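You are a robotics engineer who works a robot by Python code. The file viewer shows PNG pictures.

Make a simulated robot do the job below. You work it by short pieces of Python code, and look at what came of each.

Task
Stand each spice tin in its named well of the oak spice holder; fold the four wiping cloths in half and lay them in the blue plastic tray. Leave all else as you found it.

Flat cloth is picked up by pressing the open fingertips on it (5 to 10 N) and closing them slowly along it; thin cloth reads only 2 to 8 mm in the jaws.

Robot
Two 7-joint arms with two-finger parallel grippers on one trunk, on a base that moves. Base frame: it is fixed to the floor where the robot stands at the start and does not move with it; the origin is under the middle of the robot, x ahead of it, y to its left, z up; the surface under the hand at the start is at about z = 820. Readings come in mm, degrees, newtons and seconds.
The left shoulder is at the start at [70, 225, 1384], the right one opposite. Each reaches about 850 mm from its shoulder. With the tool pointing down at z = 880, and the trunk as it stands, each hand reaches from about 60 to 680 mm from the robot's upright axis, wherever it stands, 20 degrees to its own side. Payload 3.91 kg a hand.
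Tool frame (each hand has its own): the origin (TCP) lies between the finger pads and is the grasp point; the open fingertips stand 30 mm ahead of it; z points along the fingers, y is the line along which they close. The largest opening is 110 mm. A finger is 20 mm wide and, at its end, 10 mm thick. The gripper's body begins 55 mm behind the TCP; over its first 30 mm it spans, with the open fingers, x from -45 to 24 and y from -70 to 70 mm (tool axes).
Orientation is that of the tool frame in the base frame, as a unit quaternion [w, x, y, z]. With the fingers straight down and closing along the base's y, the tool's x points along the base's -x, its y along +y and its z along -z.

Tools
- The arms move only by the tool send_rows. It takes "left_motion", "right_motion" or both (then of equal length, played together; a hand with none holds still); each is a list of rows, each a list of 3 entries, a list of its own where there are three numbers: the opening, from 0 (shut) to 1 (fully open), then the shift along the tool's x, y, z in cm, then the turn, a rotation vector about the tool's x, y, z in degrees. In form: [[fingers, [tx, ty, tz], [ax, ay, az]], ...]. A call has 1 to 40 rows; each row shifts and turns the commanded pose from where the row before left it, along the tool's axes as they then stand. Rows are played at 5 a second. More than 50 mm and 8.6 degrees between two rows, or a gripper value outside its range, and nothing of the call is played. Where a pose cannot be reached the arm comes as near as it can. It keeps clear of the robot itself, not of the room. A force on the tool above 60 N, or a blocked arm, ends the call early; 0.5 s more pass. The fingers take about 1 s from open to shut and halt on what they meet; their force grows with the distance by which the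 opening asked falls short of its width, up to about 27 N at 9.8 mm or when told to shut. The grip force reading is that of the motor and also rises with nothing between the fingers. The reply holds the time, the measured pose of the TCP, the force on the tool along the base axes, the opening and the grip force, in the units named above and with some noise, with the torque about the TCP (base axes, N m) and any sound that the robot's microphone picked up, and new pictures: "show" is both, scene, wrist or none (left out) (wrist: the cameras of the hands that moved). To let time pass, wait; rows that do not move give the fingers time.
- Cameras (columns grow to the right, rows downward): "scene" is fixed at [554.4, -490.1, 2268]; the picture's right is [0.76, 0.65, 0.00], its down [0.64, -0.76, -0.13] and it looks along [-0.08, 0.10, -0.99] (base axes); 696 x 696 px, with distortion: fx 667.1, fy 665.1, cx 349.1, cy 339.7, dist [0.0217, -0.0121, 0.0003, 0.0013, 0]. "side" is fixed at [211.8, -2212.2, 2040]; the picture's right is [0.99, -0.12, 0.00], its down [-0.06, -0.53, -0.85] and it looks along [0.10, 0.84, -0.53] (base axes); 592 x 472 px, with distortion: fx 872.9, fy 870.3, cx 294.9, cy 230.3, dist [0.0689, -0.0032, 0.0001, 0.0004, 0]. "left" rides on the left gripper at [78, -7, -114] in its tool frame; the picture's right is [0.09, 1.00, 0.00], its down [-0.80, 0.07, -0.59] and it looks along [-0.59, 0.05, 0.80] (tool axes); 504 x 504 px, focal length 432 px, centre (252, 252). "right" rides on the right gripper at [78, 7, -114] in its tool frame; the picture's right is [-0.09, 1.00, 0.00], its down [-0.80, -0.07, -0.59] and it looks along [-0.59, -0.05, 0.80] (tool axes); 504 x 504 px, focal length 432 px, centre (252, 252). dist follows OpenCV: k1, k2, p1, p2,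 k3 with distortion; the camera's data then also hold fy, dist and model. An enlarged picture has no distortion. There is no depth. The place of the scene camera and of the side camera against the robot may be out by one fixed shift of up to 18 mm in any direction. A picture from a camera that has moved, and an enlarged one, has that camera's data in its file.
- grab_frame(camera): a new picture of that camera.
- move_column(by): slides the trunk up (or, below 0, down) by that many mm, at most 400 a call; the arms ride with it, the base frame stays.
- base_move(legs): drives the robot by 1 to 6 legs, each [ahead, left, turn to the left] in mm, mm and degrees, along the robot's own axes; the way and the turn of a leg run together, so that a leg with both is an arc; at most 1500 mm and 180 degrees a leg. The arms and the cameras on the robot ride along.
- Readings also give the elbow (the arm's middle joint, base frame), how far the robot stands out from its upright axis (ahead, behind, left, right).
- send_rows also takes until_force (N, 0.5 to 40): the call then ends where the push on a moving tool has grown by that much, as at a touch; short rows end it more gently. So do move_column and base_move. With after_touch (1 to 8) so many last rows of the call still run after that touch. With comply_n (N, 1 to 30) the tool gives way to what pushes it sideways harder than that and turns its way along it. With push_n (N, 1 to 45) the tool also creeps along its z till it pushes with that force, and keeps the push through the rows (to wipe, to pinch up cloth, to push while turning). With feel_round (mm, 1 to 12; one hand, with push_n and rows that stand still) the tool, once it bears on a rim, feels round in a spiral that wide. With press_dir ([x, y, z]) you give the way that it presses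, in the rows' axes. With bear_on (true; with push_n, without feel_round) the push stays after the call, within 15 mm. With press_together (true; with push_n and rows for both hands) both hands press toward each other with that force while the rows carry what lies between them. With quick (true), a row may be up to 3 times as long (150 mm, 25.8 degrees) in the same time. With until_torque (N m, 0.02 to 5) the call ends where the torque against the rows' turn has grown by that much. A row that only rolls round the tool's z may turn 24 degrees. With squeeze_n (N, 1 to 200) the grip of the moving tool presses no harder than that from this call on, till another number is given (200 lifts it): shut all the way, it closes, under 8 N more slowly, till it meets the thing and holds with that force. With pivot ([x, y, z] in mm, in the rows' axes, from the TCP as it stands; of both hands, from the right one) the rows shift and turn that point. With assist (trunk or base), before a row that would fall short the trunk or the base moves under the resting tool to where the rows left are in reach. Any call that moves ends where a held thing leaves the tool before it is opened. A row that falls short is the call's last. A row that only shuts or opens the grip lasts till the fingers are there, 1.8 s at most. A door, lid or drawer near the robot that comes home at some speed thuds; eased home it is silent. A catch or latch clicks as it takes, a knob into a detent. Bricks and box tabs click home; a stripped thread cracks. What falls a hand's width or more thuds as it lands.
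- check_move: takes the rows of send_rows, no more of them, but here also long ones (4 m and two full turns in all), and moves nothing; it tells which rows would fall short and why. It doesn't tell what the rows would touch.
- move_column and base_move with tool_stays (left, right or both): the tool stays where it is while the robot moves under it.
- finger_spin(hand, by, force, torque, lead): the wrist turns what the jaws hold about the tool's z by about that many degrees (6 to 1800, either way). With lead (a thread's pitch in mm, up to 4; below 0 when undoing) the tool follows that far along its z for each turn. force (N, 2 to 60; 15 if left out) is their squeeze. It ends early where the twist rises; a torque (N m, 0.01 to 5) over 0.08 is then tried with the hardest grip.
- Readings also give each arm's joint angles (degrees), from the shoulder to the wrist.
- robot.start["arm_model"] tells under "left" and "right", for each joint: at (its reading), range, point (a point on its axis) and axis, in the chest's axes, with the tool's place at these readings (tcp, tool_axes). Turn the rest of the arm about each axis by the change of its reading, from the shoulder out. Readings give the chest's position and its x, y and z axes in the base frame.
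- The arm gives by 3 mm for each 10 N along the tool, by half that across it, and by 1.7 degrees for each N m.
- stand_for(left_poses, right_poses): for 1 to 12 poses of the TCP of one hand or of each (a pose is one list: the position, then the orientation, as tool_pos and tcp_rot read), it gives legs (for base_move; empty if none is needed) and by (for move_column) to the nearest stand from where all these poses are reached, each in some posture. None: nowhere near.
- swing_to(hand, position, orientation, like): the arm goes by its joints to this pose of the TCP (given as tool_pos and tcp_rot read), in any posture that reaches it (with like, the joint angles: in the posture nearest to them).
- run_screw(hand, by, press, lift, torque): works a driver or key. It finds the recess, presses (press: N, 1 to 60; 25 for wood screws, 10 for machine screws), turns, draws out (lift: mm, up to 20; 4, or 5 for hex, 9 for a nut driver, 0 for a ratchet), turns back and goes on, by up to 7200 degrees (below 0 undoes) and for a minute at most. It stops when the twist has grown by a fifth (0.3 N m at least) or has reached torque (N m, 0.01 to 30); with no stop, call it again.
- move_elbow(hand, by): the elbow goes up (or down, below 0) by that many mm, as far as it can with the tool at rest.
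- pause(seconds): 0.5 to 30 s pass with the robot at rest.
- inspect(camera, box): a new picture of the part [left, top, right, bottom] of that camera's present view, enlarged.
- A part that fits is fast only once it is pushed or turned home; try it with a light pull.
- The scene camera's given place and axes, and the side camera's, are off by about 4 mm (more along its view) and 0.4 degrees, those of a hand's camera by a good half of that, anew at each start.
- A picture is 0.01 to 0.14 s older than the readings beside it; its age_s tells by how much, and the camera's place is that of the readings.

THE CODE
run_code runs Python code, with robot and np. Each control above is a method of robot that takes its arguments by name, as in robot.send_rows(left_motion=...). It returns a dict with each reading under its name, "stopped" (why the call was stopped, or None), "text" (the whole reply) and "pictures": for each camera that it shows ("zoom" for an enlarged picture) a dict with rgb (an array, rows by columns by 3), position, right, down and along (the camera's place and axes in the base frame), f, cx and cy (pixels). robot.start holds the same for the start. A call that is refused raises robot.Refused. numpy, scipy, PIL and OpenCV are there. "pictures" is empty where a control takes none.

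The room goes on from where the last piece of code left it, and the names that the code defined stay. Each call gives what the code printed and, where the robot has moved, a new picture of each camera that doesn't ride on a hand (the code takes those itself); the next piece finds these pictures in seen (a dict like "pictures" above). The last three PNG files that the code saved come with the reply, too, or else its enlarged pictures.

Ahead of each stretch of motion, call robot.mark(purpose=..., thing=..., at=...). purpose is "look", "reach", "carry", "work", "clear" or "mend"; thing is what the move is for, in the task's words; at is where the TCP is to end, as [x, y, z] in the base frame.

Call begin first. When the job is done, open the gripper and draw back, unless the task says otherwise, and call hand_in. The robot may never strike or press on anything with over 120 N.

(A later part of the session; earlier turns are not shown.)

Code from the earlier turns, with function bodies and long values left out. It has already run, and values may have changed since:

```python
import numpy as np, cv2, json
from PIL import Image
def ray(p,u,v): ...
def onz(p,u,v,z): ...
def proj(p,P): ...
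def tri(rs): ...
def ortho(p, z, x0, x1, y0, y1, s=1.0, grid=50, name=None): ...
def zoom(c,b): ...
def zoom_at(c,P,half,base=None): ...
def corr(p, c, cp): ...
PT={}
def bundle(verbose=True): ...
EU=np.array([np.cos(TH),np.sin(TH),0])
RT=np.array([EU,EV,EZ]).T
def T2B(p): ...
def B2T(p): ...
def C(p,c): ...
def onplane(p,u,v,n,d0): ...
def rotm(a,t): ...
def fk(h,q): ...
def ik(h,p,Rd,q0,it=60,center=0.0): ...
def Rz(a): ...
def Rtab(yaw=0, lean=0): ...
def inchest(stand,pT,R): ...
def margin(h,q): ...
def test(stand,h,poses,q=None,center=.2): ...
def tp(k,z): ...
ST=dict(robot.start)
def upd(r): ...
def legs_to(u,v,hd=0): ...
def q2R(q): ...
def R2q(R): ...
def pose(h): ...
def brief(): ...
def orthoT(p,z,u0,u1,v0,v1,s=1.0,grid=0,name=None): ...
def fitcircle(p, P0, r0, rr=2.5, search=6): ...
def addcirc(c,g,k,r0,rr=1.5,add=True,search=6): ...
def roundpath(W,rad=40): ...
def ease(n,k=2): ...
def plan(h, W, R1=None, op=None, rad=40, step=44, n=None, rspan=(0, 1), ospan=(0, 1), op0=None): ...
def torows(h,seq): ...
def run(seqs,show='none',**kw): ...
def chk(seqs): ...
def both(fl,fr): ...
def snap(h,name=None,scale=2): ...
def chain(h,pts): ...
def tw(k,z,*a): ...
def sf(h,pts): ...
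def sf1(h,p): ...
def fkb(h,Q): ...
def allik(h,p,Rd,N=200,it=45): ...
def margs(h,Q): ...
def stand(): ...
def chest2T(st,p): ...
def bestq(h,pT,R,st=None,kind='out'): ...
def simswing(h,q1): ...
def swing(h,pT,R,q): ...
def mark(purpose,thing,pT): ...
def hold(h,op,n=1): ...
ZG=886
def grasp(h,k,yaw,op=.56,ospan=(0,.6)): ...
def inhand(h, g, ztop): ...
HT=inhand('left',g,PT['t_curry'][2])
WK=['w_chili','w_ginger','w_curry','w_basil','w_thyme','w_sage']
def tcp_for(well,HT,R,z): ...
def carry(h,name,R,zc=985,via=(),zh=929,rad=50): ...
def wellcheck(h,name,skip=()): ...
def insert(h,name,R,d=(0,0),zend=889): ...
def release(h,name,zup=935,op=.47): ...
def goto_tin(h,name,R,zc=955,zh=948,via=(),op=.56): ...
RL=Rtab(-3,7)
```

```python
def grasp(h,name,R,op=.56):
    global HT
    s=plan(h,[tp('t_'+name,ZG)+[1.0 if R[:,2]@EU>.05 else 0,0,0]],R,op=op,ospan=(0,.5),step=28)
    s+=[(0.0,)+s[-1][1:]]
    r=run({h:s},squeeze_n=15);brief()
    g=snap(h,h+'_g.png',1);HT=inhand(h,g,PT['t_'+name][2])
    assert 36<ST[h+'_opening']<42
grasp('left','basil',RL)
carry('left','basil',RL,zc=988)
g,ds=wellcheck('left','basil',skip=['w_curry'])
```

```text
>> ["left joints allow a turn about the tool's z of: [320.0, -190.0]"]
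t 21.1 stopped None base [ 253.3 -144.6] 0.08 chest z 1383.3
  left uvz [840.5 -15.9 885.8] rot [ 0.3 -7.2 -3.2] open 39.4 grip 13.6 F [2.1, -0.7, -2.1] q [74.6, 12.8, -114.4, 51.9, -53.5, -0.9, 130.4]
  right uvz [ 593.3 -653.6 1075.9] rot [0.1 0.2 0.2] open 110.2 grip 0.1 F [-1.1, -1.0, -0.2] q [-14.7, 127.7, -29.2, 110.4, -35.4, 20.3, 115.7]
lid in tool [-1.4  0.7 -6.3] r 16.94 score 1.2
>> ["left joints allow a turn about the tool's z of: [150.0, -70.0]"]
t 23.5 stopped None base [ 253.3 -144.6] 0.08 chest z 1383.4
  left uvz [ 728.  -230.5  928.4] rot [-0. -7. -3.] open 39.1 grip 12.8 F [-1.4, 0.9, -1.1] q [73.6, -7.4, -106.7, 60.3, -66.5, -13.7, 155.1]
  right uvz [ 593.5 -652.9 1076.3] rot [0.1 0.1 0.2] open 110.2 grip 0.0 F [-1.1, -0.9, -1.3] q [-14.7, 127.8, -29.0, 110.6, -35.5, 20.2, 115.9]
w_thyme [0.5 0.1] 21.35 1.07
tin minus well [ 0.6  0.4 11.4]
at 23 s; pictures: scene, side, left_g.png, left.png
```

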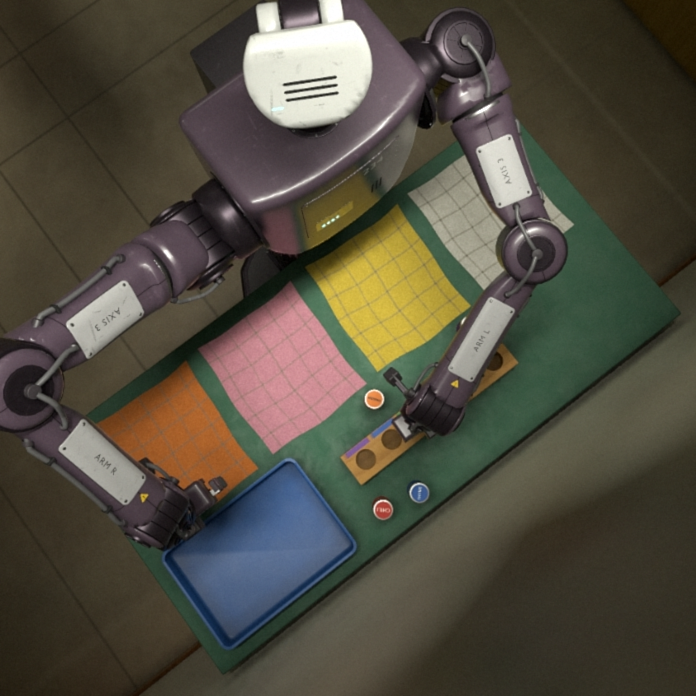

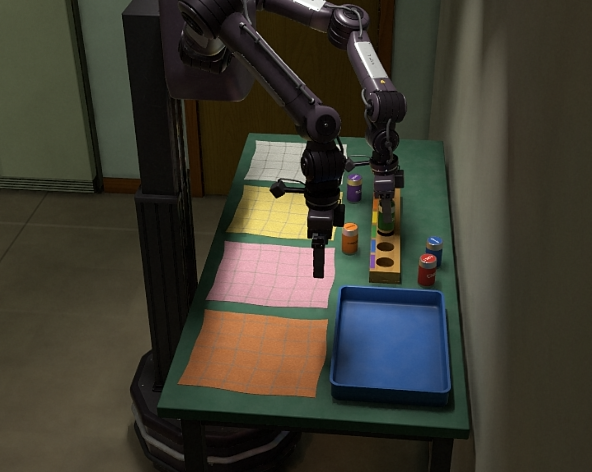

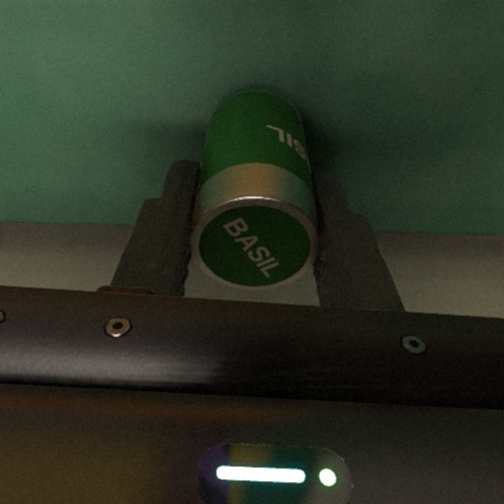

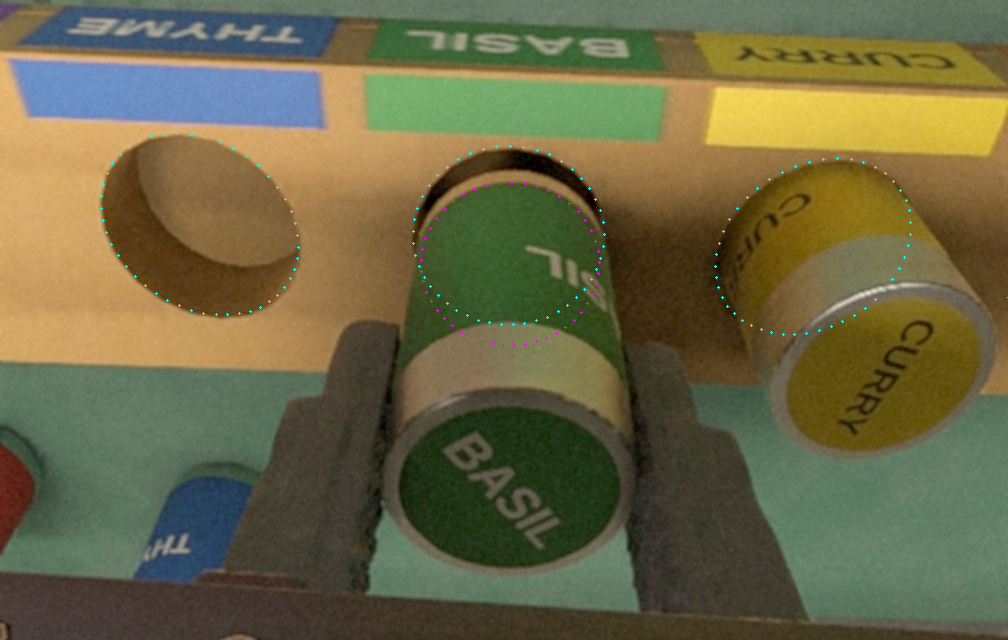

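```python
r=insert('left','basil',RL,(1.4,0))
g=snap('left','left.png',1)
D=92
def tip2tcp(tip,R): return np.array(tip,float)-30*(RT.T@R[:,2])
def HP(h,u,vc,ztip,lean=0):
    sg=1 if h=='left' else -1;R=Rtab(-90*sg,lean);return tip2tcp([u,vc+sg*D,ztip],R),R
def score(st,poses):
    out=[]
    for h in('left','right'):
        q=np.array([80,35,-115,85,-58,0,50.]);ms=[]
        for a in poses:
            p,R=inchest(st,*HP(h,*a));q,e,P=ik(h,p,R,q,it=40,center=.3);ms.append(round(margin(h,q)-e))
        out.append(ms)
    return out
tray=[(620,-650,1005,10),(835,-650,1005,20),(835,-650,945,20),(680,-650,835,25)]
org=[(461,-680,820,0),(480,-680,1000,0)]
for st in[(240,-490,0,1383),(240,-490,-15,1383),(240,-490,-25,1383),(180,-520,-15,1383),(130,-560,-10,1383),(180,-520,-15,1440),(180,-520,-15,1330)]:
    print(st,score(st,org+tray))
for st in[(100,0,0,1383),(150,0,0,1383),(200,0,0,1383),(180,60,-15,1383)]:
    print(st,score(st,[(461,0,820,0),(461,0,900,0),(490,0,1000,0),(560,0,1005,10)]))
```

```text
>> ["left joints allow a turn about the tool's z of: [120.0, -90.0]", "stopped in row 8 (left hand): the force on the tool changed by as much as was asked; the commanded pose now lies on the row's line, as far along as the tool got"]
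t 25.9 stopped stopped in row 8 (left hand): the force on the tool changed by as much as was asked; the commanded pose now lies on the row's line, as far along as the tool got base [ 253.3 -144.6] 0.08 chest z 1383.2
  left uvz [ 728.7 -231.7  894.7] rot [ 0.1 -7.1 -3. ] open 39.1 grip 12.9 F [0.5, 0.5, -0.8] q [69.8, -9.5, -108.7, 54.1, -62.8, -14.1, 151.5]
  right uvz [ 593.5 -653.8 1075.7] rot [0.2 0.3 0.2] open 110.2 grip 0.1 F [-1.1, -1.6, -1.0] q [-14.7, 127.8, -29.0, 110.6, -35.5, 20.3, 115.9]
(240, -490, 0, 1383) [[11, 10, 15, 15, 17, 30], [28, 2, 11, 21, 27, 42]]
(240, -490, -15, 1383) [[13, 16, 15, 15, 18, 32], [30, 9, 15, 22, 26, 53]]
(240, -490, -25, 1383) [[14, 15, 13, 14, 17, 29], [25, 13, 18, 23, 26, 49]]
(180, -520, -15, 1383) [[16, 17, 15, 17, 21, 37], [25, 12, 17, 23, 26, 49]]
(130, -560, -10, 1383) [[18, 16, 15, 19, 25, 42], [23, 13, 17, 17, 4, 47]]
(180, -520, -15, 1440) [[24, 15, 15, 21, 28, 46], [32, 14, 18, 26, 18, 47]]
(180, -520, -15, 1330) [[14, 18, 15, 15, 17, 22], [19, 11, 16, 20, 23, 39]]
(100, 0, 0, 1383) [[20, 16, 15, 16], [21, 16, 15, 16]]
(150, 0, 0, 1383) [[20, 15, 15, 15], [21, 15, 15, 15]]
(200, 0, 0, 1383) [[20, 14, 15, 15], [21, 14, 14, 15]]
(180, 60, -15, 1383) [[20, 14, 13, 13], [20, 15, 16, 17]]
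at 26 s; pictures: scene, side, left.png
```

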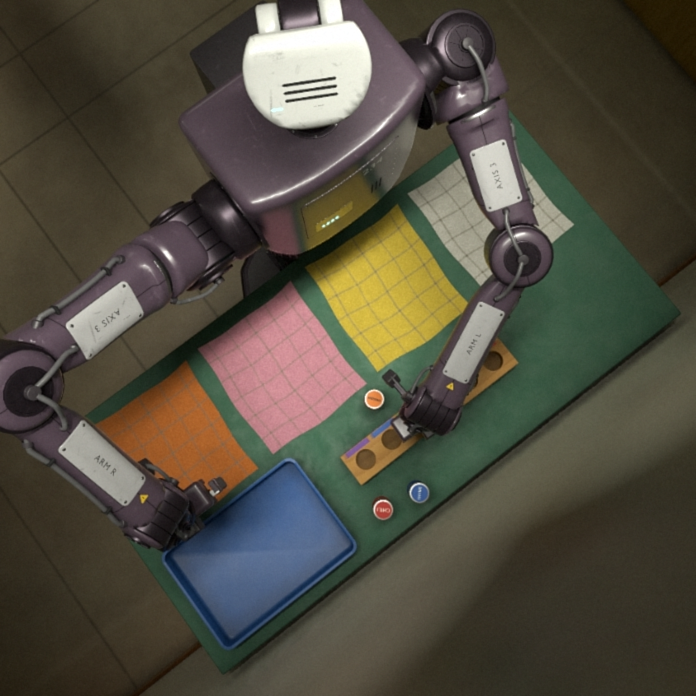

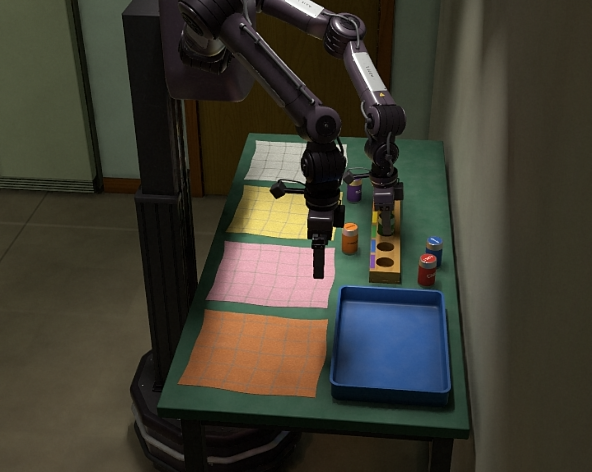

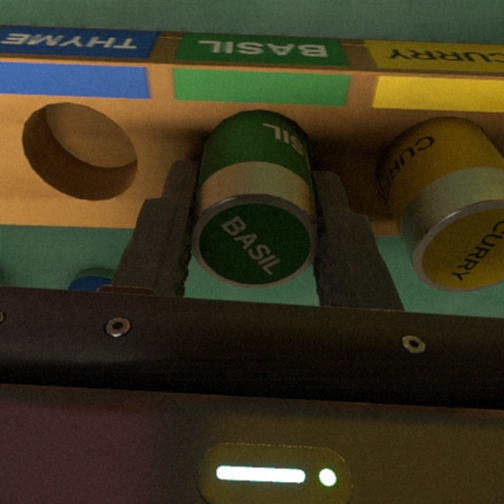

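```python
release('left','basil')
p=B2T(pose('left')[0])
mark('clear','basil tin',[590,170,985])
s=plan('left',[[p[0],p[1],975],[590,170,985]],Rtab(-90),op=.47,rad=35,rspan=(.12,1))
chk({'left':s})
run({'left':s});brief()
RR=Rtab(3,7)
qr=bestq('right',tp('t_thyme',990),RR);print(qr.round());simswing('right',qr)
```

```text
>> ["left joints allow a turn about the tool's z of: [120.0, -90.0]"]
every row is in reach
>> ["left joints allow a turn about the tool's z of: [220.0, -130.0]"]
t 30.6 stopped None base [ 253.3 -144.6] 0.08 chest z 1381.9
  left uvz [588.9 169.4 986.3] rot [ -0.1   0.1 -89.7] open 51.3 grip 0.1 F [0.7, -0.4, -1.5] q [93.9, 74.0, -123.2, 121.0, -63.6, -13.7, 43.6]
  right uvz [ 593.2 -652.8 1076.3] rot [0.1 0.1 0.2] open 110.2 grip 0.1 F [-0.3, -1.6, -0.9] q [-14.8, 127.8, -28.9, 110.2, -35.5, 20.6, 115.7]
[  93.   23. -124.   71.  -55.    8.  138.]
0.0 [ 592. -651. 1080.] z axis [ 0. -0. -1.] elbow [ 385. -609. 1549.]
0.12 [ 576. -667. 1042.] z axis [ 0.08  0.1  -0.99] elbow [ 341. -644. 1497.]
0.25 [ 577. -640.  987.] z axis [ 0.12  0.23 -0.97] elbow [ 326. -663. 1430.]
0.38 [ 598. -579.  936.] z axis [ 0.12  0.36 -0.93] elbow [ 343. -666. 1364.]
0.5 [ 633. -500.  902.] z axis [ 0.07  0.45 -0.89] elbow [ 387. -652. 1314.]
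0.62 [ 674. -422.  892.] z axis [ 0.    0.47 -0.89] elbow [ 449. -623. 1289.]
0.75 [ 720. -362.  901.] z axis [-0.04  0.39 -0.92] elbow [ 515. -581. 1295.]
0.88 [ 775. -329.  931.] z axis [-0.01  0.23 -0.97] elbow [ 571. -529. 1331.]
1.0 [ 844. -321.  990.] z axis [ 0.12 -0.   -0.99] elbow [ 606. -469. 1388.]
at 31 s; pictures: scene, side
```

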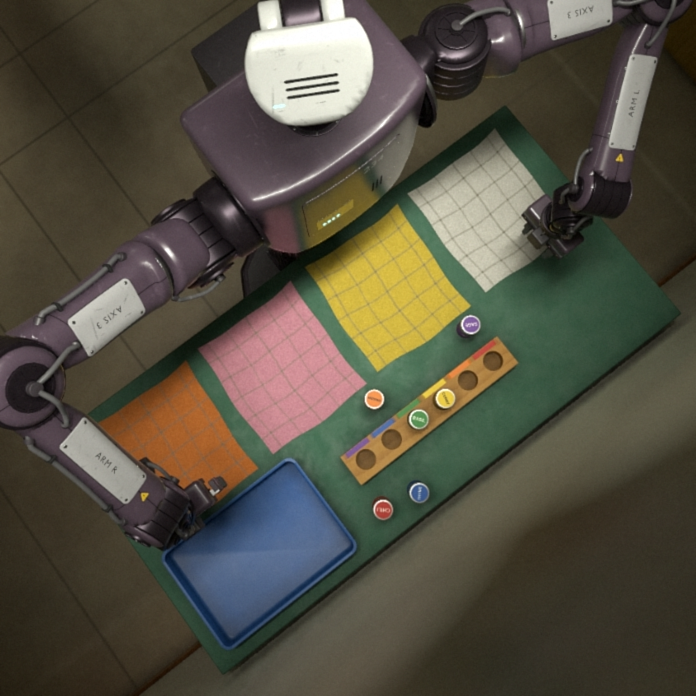

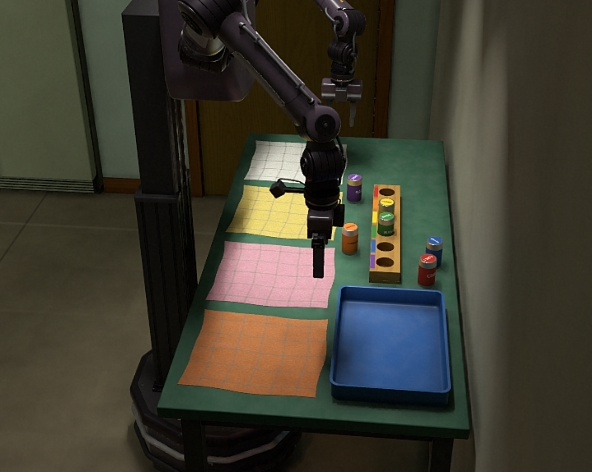

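```python
def simswing2(h,q1):
    q0=np.array(ST[h+'_joint angles']);st=stand()
    for f in np.linspace(0,1,11):
        x,R,P,A=fk(h,q0+(q1-q0)*f);tips=[chest2T(st,x+R@[0,s*62,30]).round() for s in(-1,1)];print(round(f,2),chest2T(st,x).round(),'tips',tips)
qr=bestq('right',tp('t_ginger',1020),Rtab(10));print(qr.round());simswing2('right',qr)
```

```text
[  91.   38. -111.  114.  -71.   -8.  155.]
0.0 [ 592. -651. 1080.] tips [array([ 592., -713., 1050.]), array([ 592., -589., 1050.])]
0.1 [ 570. -645. 1055.] tips [array([ 560., -703., 1020.]), array([ 583., -582., 1030.])]
0.2 [ 560. -615. 1024.] tips [array([ 542., -667.,  983.]), array([ 581., -552., 1005.])]
0.3 [ 562. -565.  995.] tips [array([ 540., -612.,  950.]), array([ 587., -503.,  983.])]
0.4 [ 572. -504.  976.] tips [array([ 548., -546.,  927.]), array([ 598., -441.,  968.])]
0.5 [ 585. -439.  967.] tips [array([ 561., -479.,  917.]), array([ 608., -374.,  964.])]
0.6 [ 596. -378.  970.] tips [array([ 575., -418.,  918.]), array([ 614., -311.,  967.])]
0.7 [ 605. -327.  978.] tips [array([ 588., -371.,  928.]), array([ 614., -259.,  974.])]
0.8 [ 612. -293.  990.] tips [array([ 603., -342.,  943.]), array([ 613., -224.,  981.])]
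0.9 [ 622. -276. 1003.] tips [array([ 622., -332.,  963.]), array([ 616., -210.,  985.])]
1.0 [ 640. -278. 1020.] tips [array([ 650., -339.,  990.]), array([ 629., -217.,  990.])]
at 31 s; pictures: none, as the robot has not moved
```

```python
RG=Rtab(10)
mark('reach','ginger tin',tp('t_ginger',886))
r=swing('right',tp('t_ginger',1020),RG,qr);brief()
g=snap('right','right.png')
addcirc('right',g,'t_ginger',16.8,.4)
for k in('w_thyme','w_sage'):
    print(proj(C(g,'right'),PT[k]))
chain('right',[tw('t_ginger',886,10),tw('t_ginger',985,10),tw('w_ginger',985,10),tw('w_ginger',892,10),tw('w_ginger',960,10),tw('t_sage',960,15),tw('t_sage',886,15),tw('t_sage',985,15),tw('w_sage',985,15),tw('w_sage',892,15),tw('w_sage',960,15),tw('t_thyme',950,3,7),tw('t_thyme',886,3,7),tw('w_thyme',985,3,7),tw('w_thyme',892,3,7),tw('t_chili',950,8,7),tw('t_chili',886,8,7),tw('t_chili',985,8,7),tw('w_chili',985,8,7),tw('w_chili',889,8,7)])
```

```text
t 35.4 stopped None base [ 253.3 -144.6] 0.08 chest z 1383.9
  left uvz [589.1 170.8 986.5] rot [ -0.1  -0.  -89.7] open 51.3 grip 0.0 F [0.8, -0.1, -2.5] q [93.8, 74.0, -123.4, 121.0, -63.3, -13.9, 43.5]
  right uvz [ 639.2 -277.8 1020.1] rot [0.  0.  9.8] open 110.2 grip 0.0 F [-0.4, -1.0, -1.2] q [91.7, 38.3, -112.2, 115.2, -70.1, -7.7, 155.7]
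right t_ginger d [-0.1  0.3] r 16.9 score 0.92
[212.96435304 211.24796813]
[122.1277818 204.437299 ]
right [[640, -278, 886, 10], [640, -278, 985, 10], [728, -94, 985, 10], [728, -94, 892, 10], [728, -94, 960, 10], [639, -24, 960, 15], [639, -24, 886, 15], [639, -24, 985, 15], [728, -367, 985, 15], [728, -367, 892, 15], [728, -367, 960, 15], [844, -321, 950, 3, 7], [844, -321, 886, 3, 7], [728, -298, 985, 3, 7], [728, -298, 892, 3, 7], [826, -400, 950, 8, 7], [826, -400, 886, 8, 7], [826, -400, 985, 8, 7], [728, -26, 985, 8, 7], [728, -26, 889, 8, 7]]
every row is in reach
at 35 s; pictures: scene, side, right.png
```

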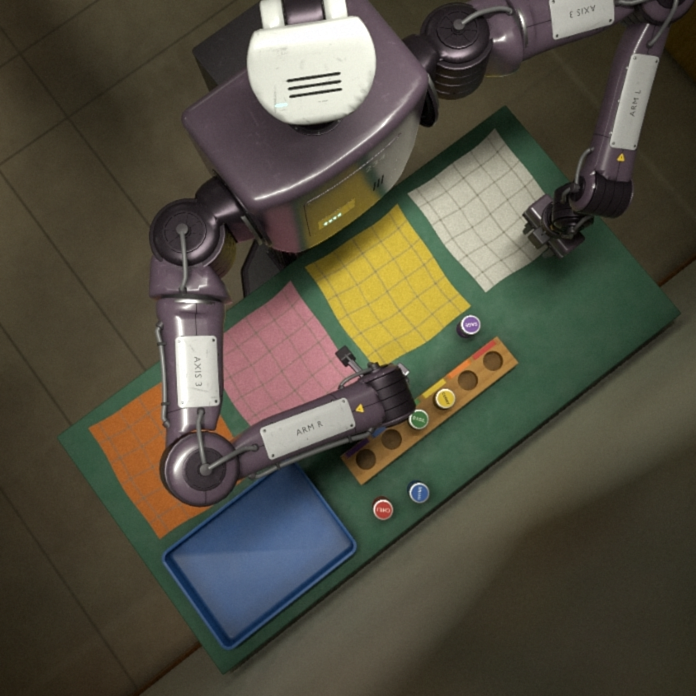

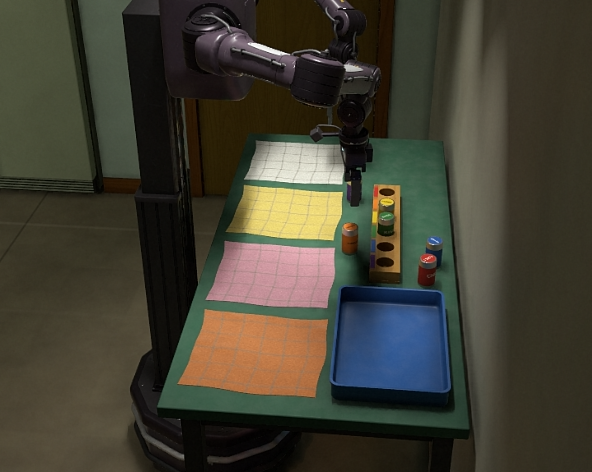

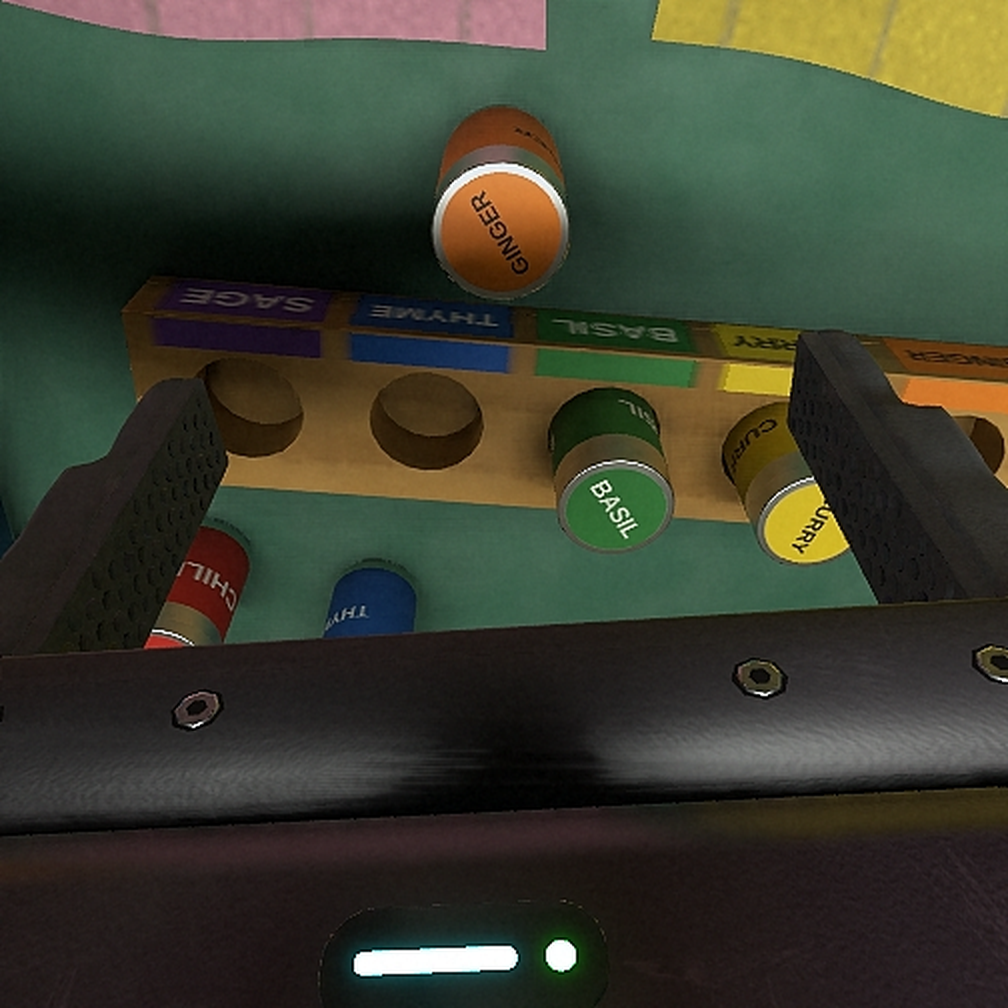

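```python
addcirc('right',g,'w_thyme',21.2,.4,search=3);bundle(False)
grasp('right','ginger',RG)
carry('right','ginger',RG,zc=988)
g,ds=wellcheck('right','ginger',skip=['w_curry','w_basil'])
```

```text
right w_thyme d [-0.2 -0. ] r 21.31 score 1.01
  res left t_basil [0.11 1.07]
>> ["right joints allow a turn about the tool's z of: [30.0, -330.0]"]
t 38.9 stopped None base [ 253.3 -144.6] 0.08 chest z 1383.2
  left uvz [589.2 170.9 986.5] rot [ -0.1  -0.  -89.7] open 51.3 grip 0.1 F [0.8, -0.5, -2.6] q [93.9, 74.1, -123.3, 121.1, -63.5, -13.9, 43.5]
  right uvz [ 640.2 -277.8  886.3] rot [-0.2  0.4 10.2] open 39.1 grip 10.9 F [0.2, -1.6, -0.6] q [76.9, 31.2, -119.9, 97.8, -54.9, -15.6, 144.7]
lid in tool [-0.3 -0.  -5.9] r 17.03 score 1.09
>> ["right joints allow a turn about the tool's z of: [40.0, -340.0]"]
t 41.4 stopped None base [ 253.3 -144.6] 0.08 chest z 1383.7
  left uvz [589.2 170.7 986.6] rot [ -0.1  -0.  -89.7] open 51.3 grip 0.1 F [-0.1, 1.0, -0.6] q [93.8, 74.0, -123.3, 121.2, -63.5, -14.0, 43.8]
  right uvz [727.3 -94.3 929.4] rot [ 0.  -0.3 10.2] open 39.1 grip 13.1 F [-1.0, -2.1, -1.9] q [78.4, -3.1, -112.7, 63.6, -64.9, -1.4, 148.9]
w_chili [-0.   0.1] 21.45 1.12
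tin minus well [-0.7 -0.1 12. ]
at 41 s; pictures: scene, side, right_g.png, right.png
```

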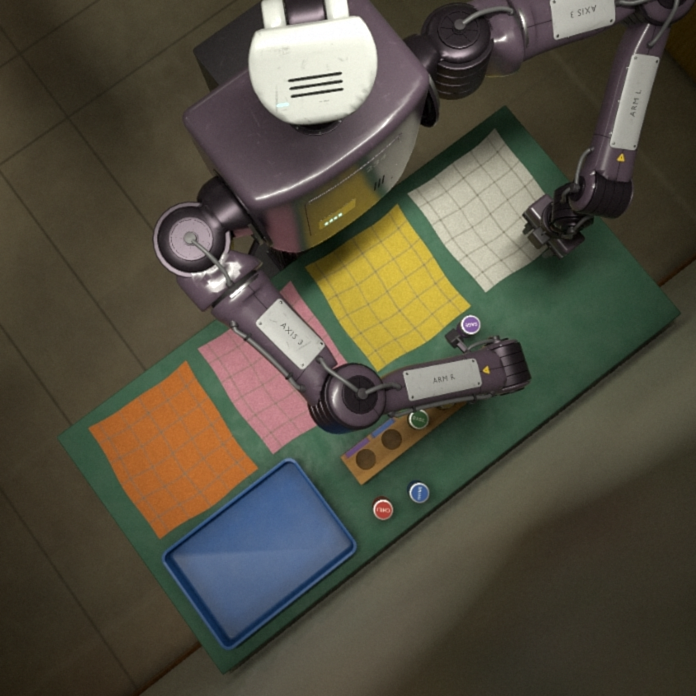

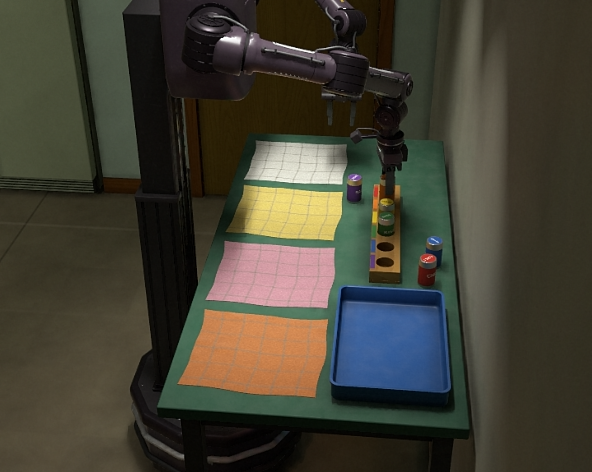

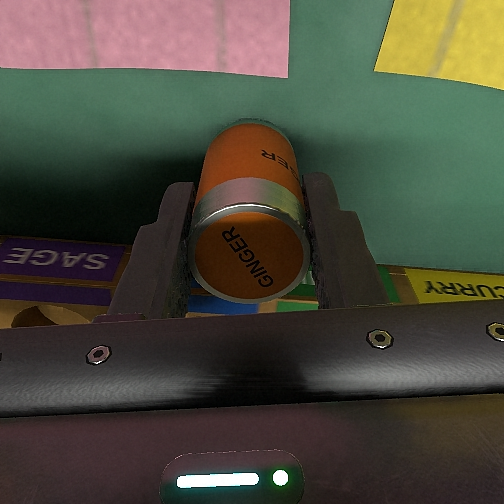

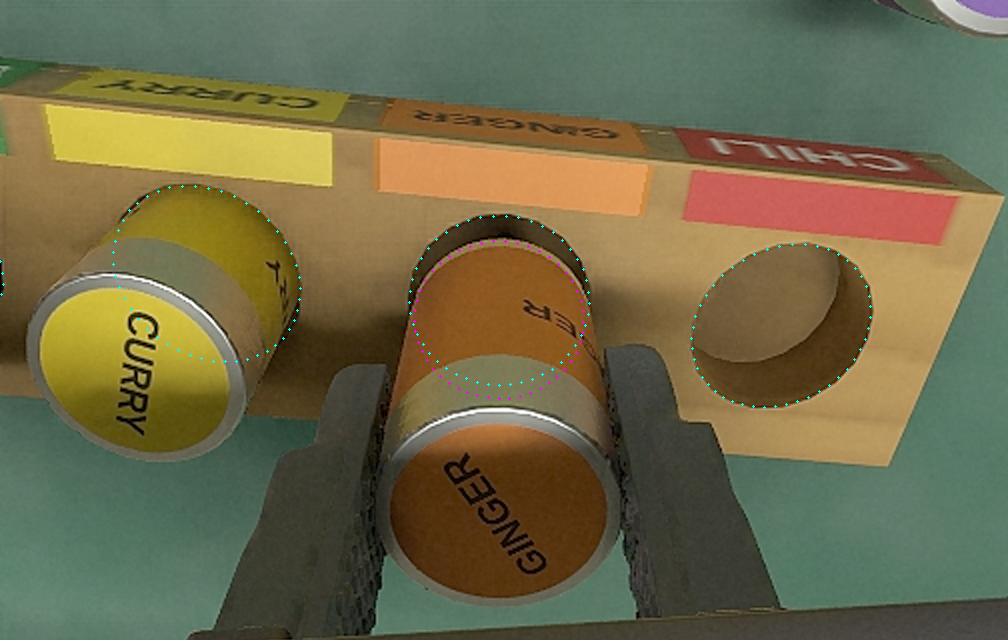

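```python
r=insert('right','ginger',RG,(0.4,0),zend=890)
assert ST['right_tool_pos'][2]<898
release('right','ginger')
RS=Rtab(12)
g=goto_tin('right','sage',RS)
```

```text
>> ["right joints allow a turn about the tool's z of: [90.0, -340.0]", "stopped in row 8 (right hand): the force on the tool changed by as much as was asked; the commanded pose now lies on the row's line, as far along as the tool got"]
t 43.8 stopped stopped in row 8 (right hand): the force on the tool changed by as much as was asked; the commanded pose now lies on the row's line, as far along as the tool got base [ 253.3 -144.6] 0.08 chest z 1384.2
  left uvz [589.4 171.1 986.3] rot [ -0.3   0.1 -89.7] open 51.3 grip 0.0 F [0.4, 1.5, -1.4] q [93.7, 73.9, -123.4, 121.1, -63.4, -14.0, 43.7]
  right uvz [728.6 -93.9 894.1] rot [ 0.  -0.2  9.7] open 39.1 grip 13.3 F [-1.1, -1.2, -1.5] q [74.6, -5.9, -115.9, 57.0, -61.3, -0.6, 146.8]
>> ["right joints allow a turn about the tool's z of: [90.0, -340.0]"]
>> ["right joints allow a turn about the tool's z of: [20.0, -120.0]"]
t 47.0 stopped None base [ 253.3 -144.6] 0.08 chest z 1384.0
  left uvz [589.3 171.  986.4] rot [ -0.1  -0.  -89.7] open 51.3 grip 0.1 F [0.6, 1.6, -1.6] q [93.8, 73.8, -123.4, 121.1, -63.4, -14.0, 43.8]
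  right uvz [639.3 -24.2 949. ] rot [ 0.1  0.  12.2] open 62.2 grip 0.1 F [-1.5, -1.2, -0.5] q [77.7, -10.7, -109.7, 71.9, -69.6, -6.4, 161.7]
right t_sage d [-0.1 -0.1] r 17.02 score 1.06
  res left t_basil [0.11 1.08]
sage [639.2 -23.6 892.3]
at 47 s; pictures: scene, side, right.png
```

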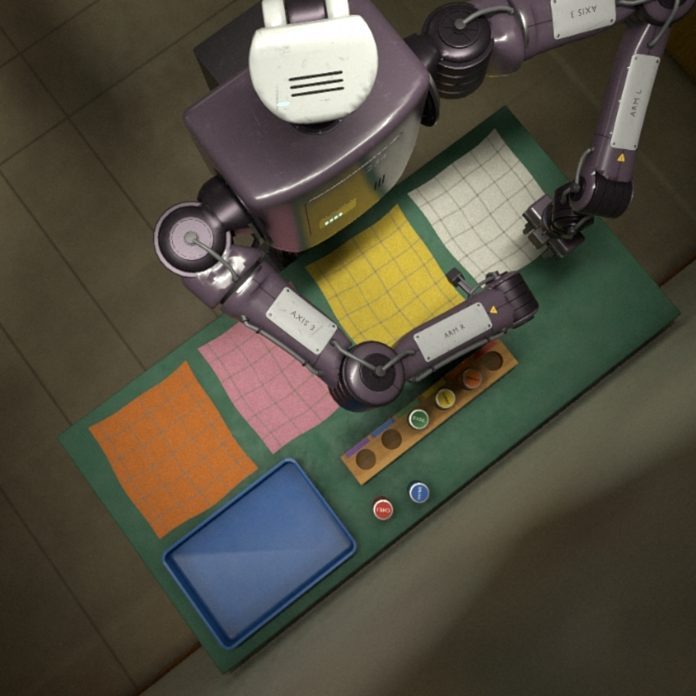

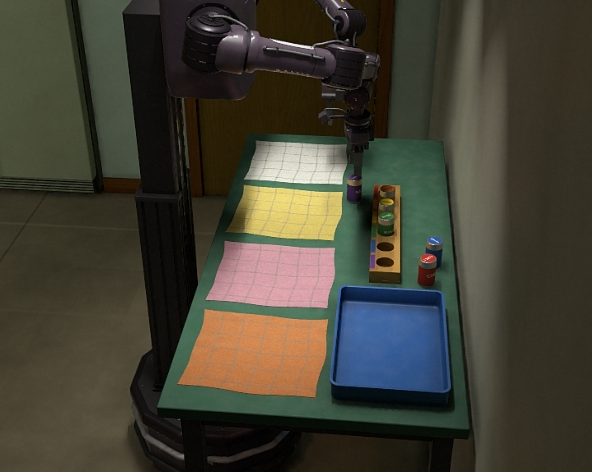

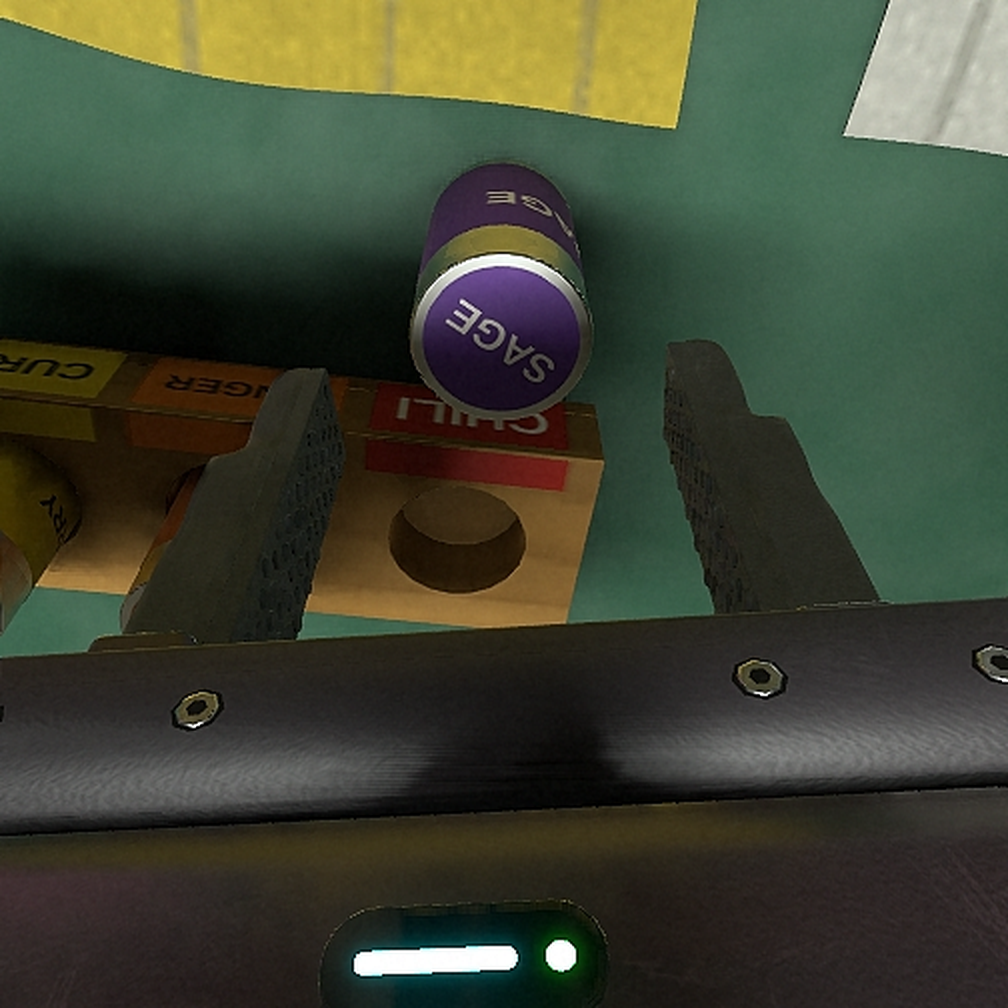

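```python
grasp('right','sage',RS)
carry('right','sage',RS,zc=986)
g,ds=wellcheck('right','sage',skip=['w_curry','w_basil'])
```

```text
>> ["right joints allow a turn about the tool's z of: [50.0, -100.0]"]
t 50.2 stopped None base [ 253.3 -144.6] 0.08 chest z 1384.4
  left uvz [589.1 171.1 986.4] rot [ -0.1  -0.  -89.7] open 51.3 grip 0.1 F [0.8, 1.6, -1.6] q [93.7, 73.8, -123.4, 121.1, -63.4, -14.0, 43.8]
  right uvz [639.  -24.  886.3] rot [-0.   0.2 11.8] open 39.1 grip 13.0 F [-1.3, -0.6, -1.2] q [67.0, -12.4, -109.4, 60.5, -66.6, -12.7, 152.5]
lid in tool [-0.4  0.1 -6. ] r 17.03 score 1.08
>> ["right joints allow a turn about the tool's z of: [50.0, -310.0]"]
t 53.4 stopped None base [ 253.3 -144.6] 0.08 chest z 1386.1
  left uvz [588.9 170.4 986.7] rot [ -0.1  -0.  -89.7] open 51.3 grip 0.0 F [-0.3, 0.2, -2.3] q [93.5, 73.9, -123.6, 120.8, -62.9, -14.1, 43.4]
  right uvz [ 727.2 -366.9  928.1] rot [-0.1 -0.  12.3] open 39.1 grip 15.8 F [-1.0, -1.4, -1.7] q [78.5, 41.4, -110.6, 87.5, -61.3, -7.6, 123.7]
w_thyme [-0.1  0.4] 21.43 1.14
tin minus well [-0.3 -0.1 10.8]
at 53 s; pictures: scene, side, right_g.png, right.png
```

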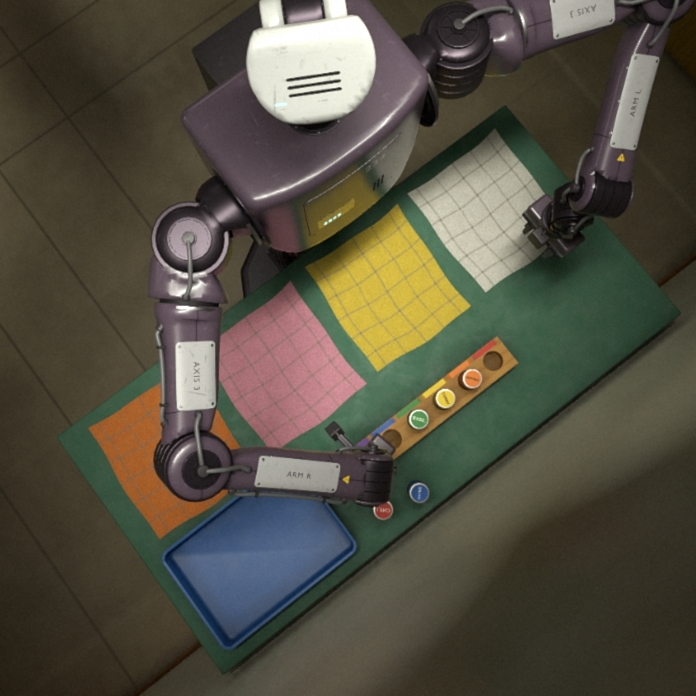

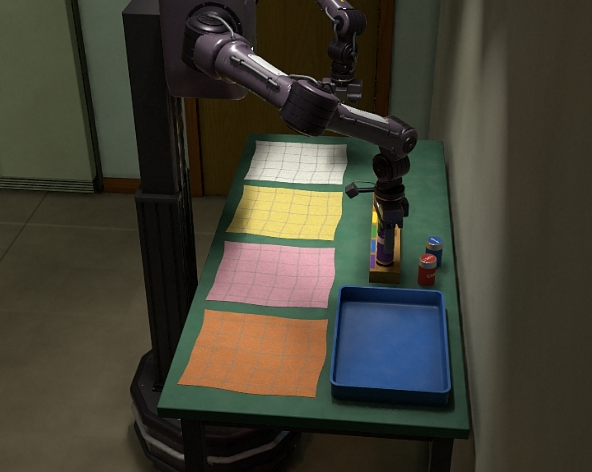

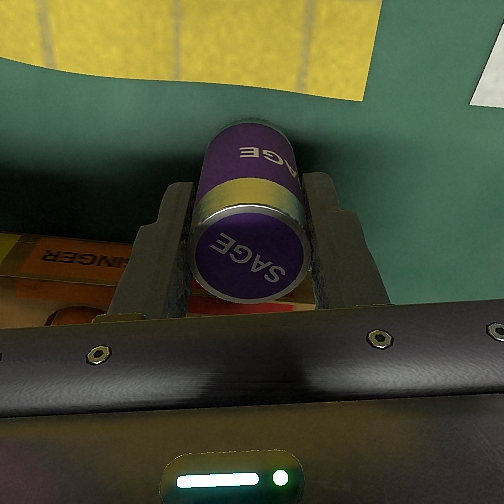

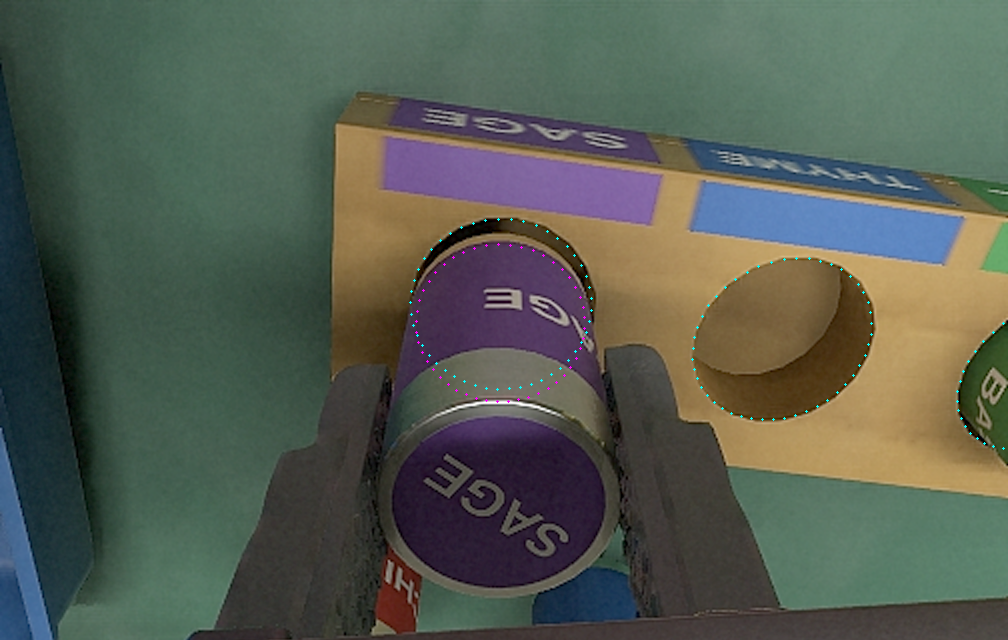

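```python
r=insert('right','sage',RS,(0.6,0.5),zend=890)
assert ST['right_tool_pos'][2]<899
release('right','sage')
RR=Rtab(3,7)
g=goto_tin('right','thyme',RR)
```

```text
>> ["right joints allow a turn about the tool's z of: [60.0, -310.0]", "stopped in row 8 (right hand): the force on the tool changed by as much as was asked; the commanded pose now lies on the row's line, as far along as the tool got"]
t 55.7 stopped stopped in row 8 (right hand): the force on the tool changed by as much as was asked; the commanded pose now lies on the row's line, as far along as the tool got base [ 253.3 -144.6] 0.08 chest z 1386.0
  left uvz [589.6 170.5 986.4] rot [ -0.3   0.1 -89.7] open 51.3 grip 0.1 F [-0.2, 0.5, -2.2] q [93.5, 73.9, -123.5, 120.8, -62.9, -14.1, 43.4]
  right uvz [ 729.2 -366.4  896.6] rot [ 0.3 -0.2 11.6] open 39.1 grip 15.5 F [-0.8, -0.3, -1.2] q [74.6, 39.4, -110.8, 82.7, -57.7, -8.1, 121.7]
>> ["right joints allow a turn about the tool's z of: [60.0, -310.0]"]
>> ["right joints allow a turn about the tool's z of: [230.0, -320.0]"]
t 58.9 stopped None base [ 253.3 -144.6] 0.08 chest z 1385.5
  left uvz [589.2 170.8 986.5] rot [ -0.1  -0.  -89.7] open 51.3 grip 0.0 F [-0.3, 0.0, -2.1] q [93.6, 74.1, -123.5, 121.0, -63.0, -14.1, 43.4]
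  right uvz [ 844.3 -320.3  947.8] rot [-0.1 -6.7  3.1] open 61.9 grip 0.0 F [-0.6, -1.4, -1.0] q [78.5, 25.1, -105.7, 62.8, -61.5, -4.4, 125.9]
right t_thyme d [0.3 0.4] r 17.0 score 1.12
  res left t_basil [0.12 1.09]
thyme [ 844.3 -321.1  892.3]
at 59 s; pictures: scene, side, right.png
```

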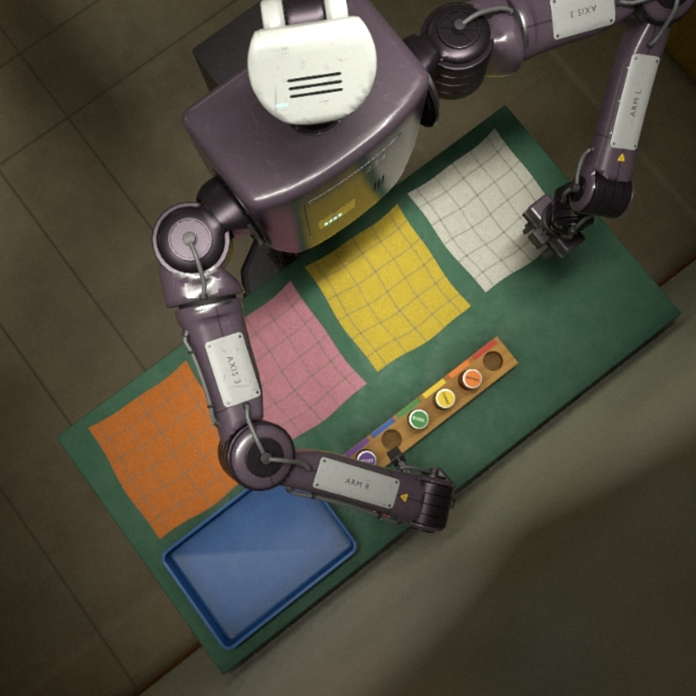

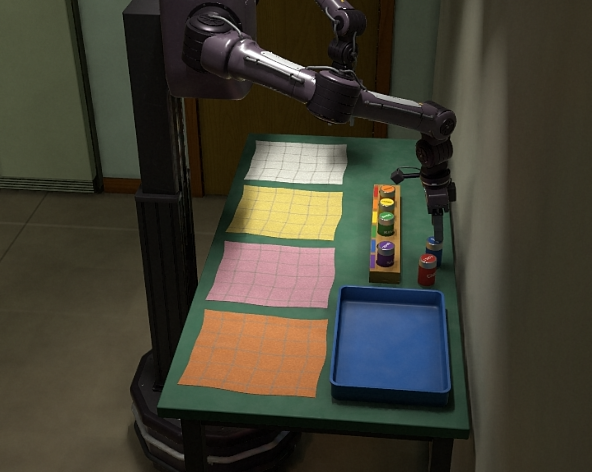

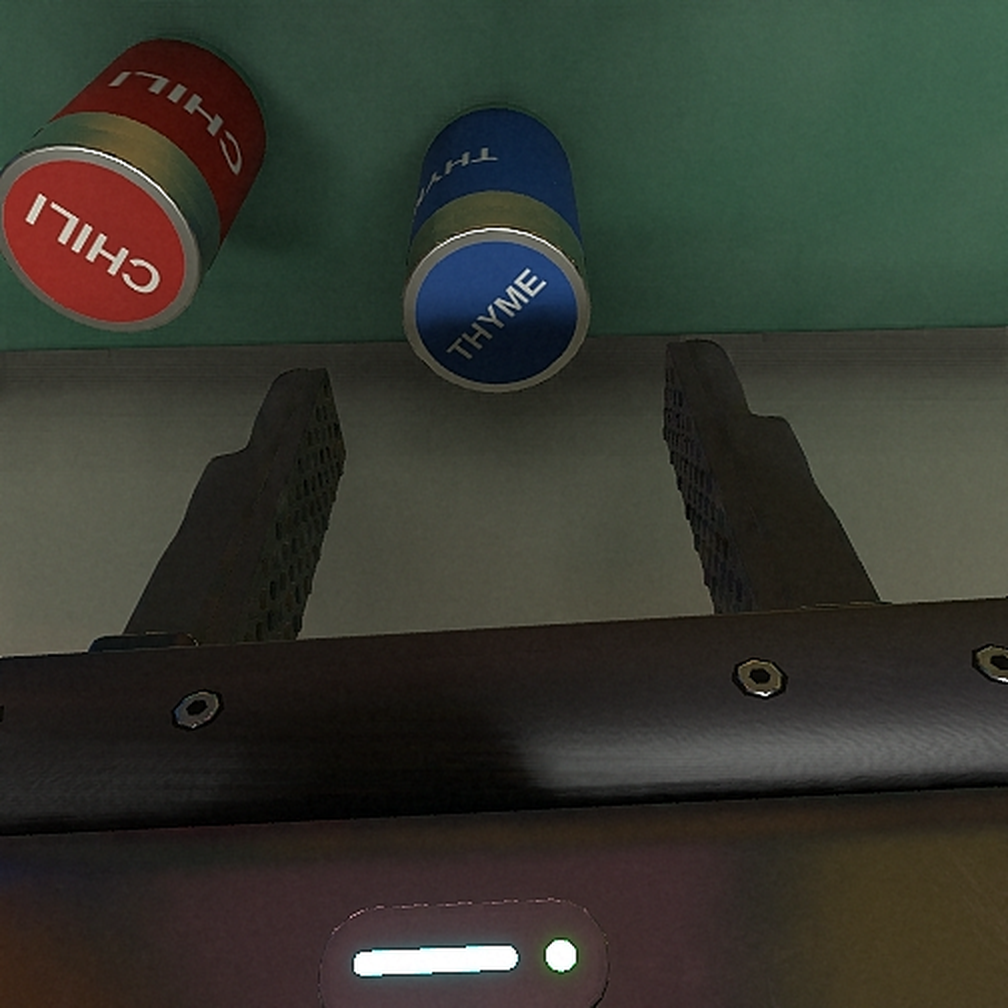

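```python
addcirc('right',g,'t_chili',16.9,.4,search=3);bundle(False)
grasp('right','thyme',RR)
carry('right','thyme',RR,zc=955,rad=35)
g,ds=wellcheck('right','thyme',skip=WK)
```

```text
right t_chili d [ 0.3 -0.1] r 17.01 score 0.96
  res left t_basil [0.12 1.09]
>> ["right joints allow a turn about the tool's z of: [210.0, -320.0]"]
t 61.8 stopped None base [ 253.3 -144.6] 0.08 chest z 1385.1
  left uvz [589.3 170.9 986.4] rot [ -0.3   0.1 -89.7] open 51.3 grip 0.0 F [-0.2, 0.0, -2.1] q [93.6, 74.1, -123.5, 121.0, -63.1, -14.1, 43.4]
  right uvz [ 845.7 -320.8  886. ] rot [-0.4 -7.   3.1] open 39.1 grip 13.0 F [-0.4, 0.1, -0.9] q [72.6, 19.6, -109.4, 52.3, -54.3, -2.7, 122.9]
lid in tool [ 0.2 -0.1 -6.4] r 17.09 score 1.25
>> ["right joints allow a turn about the tool's z of: [40.0, -330.0]"]
t 63.5 stopped None base [ 253.3 -144.6] 0.08 chest z 1386.1
  left uvz [589.6 170.9 986.1] rot [ -0.3   0.1 -89.7] open 51.3 grip 0.0 F [0.4, -0.4, -0.2] q [93.5, 73.9, -123.6, 120.8, -62.9, -14.1, 43.4]
  right uvz [ 728.4 -298.8  927.9] rot [-0.1 -7.3  3. ] open 39.1 grip 13.0 F [-1.3, -1.3, -2.3] q [75.2, 36.1, -107.1, 91.7, -59.7, -18.7, 140.4]
tin minus well [-0.6 -0.6 10.8]
at 63 s; pictures: scene, side, right_g.png, right.png
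```

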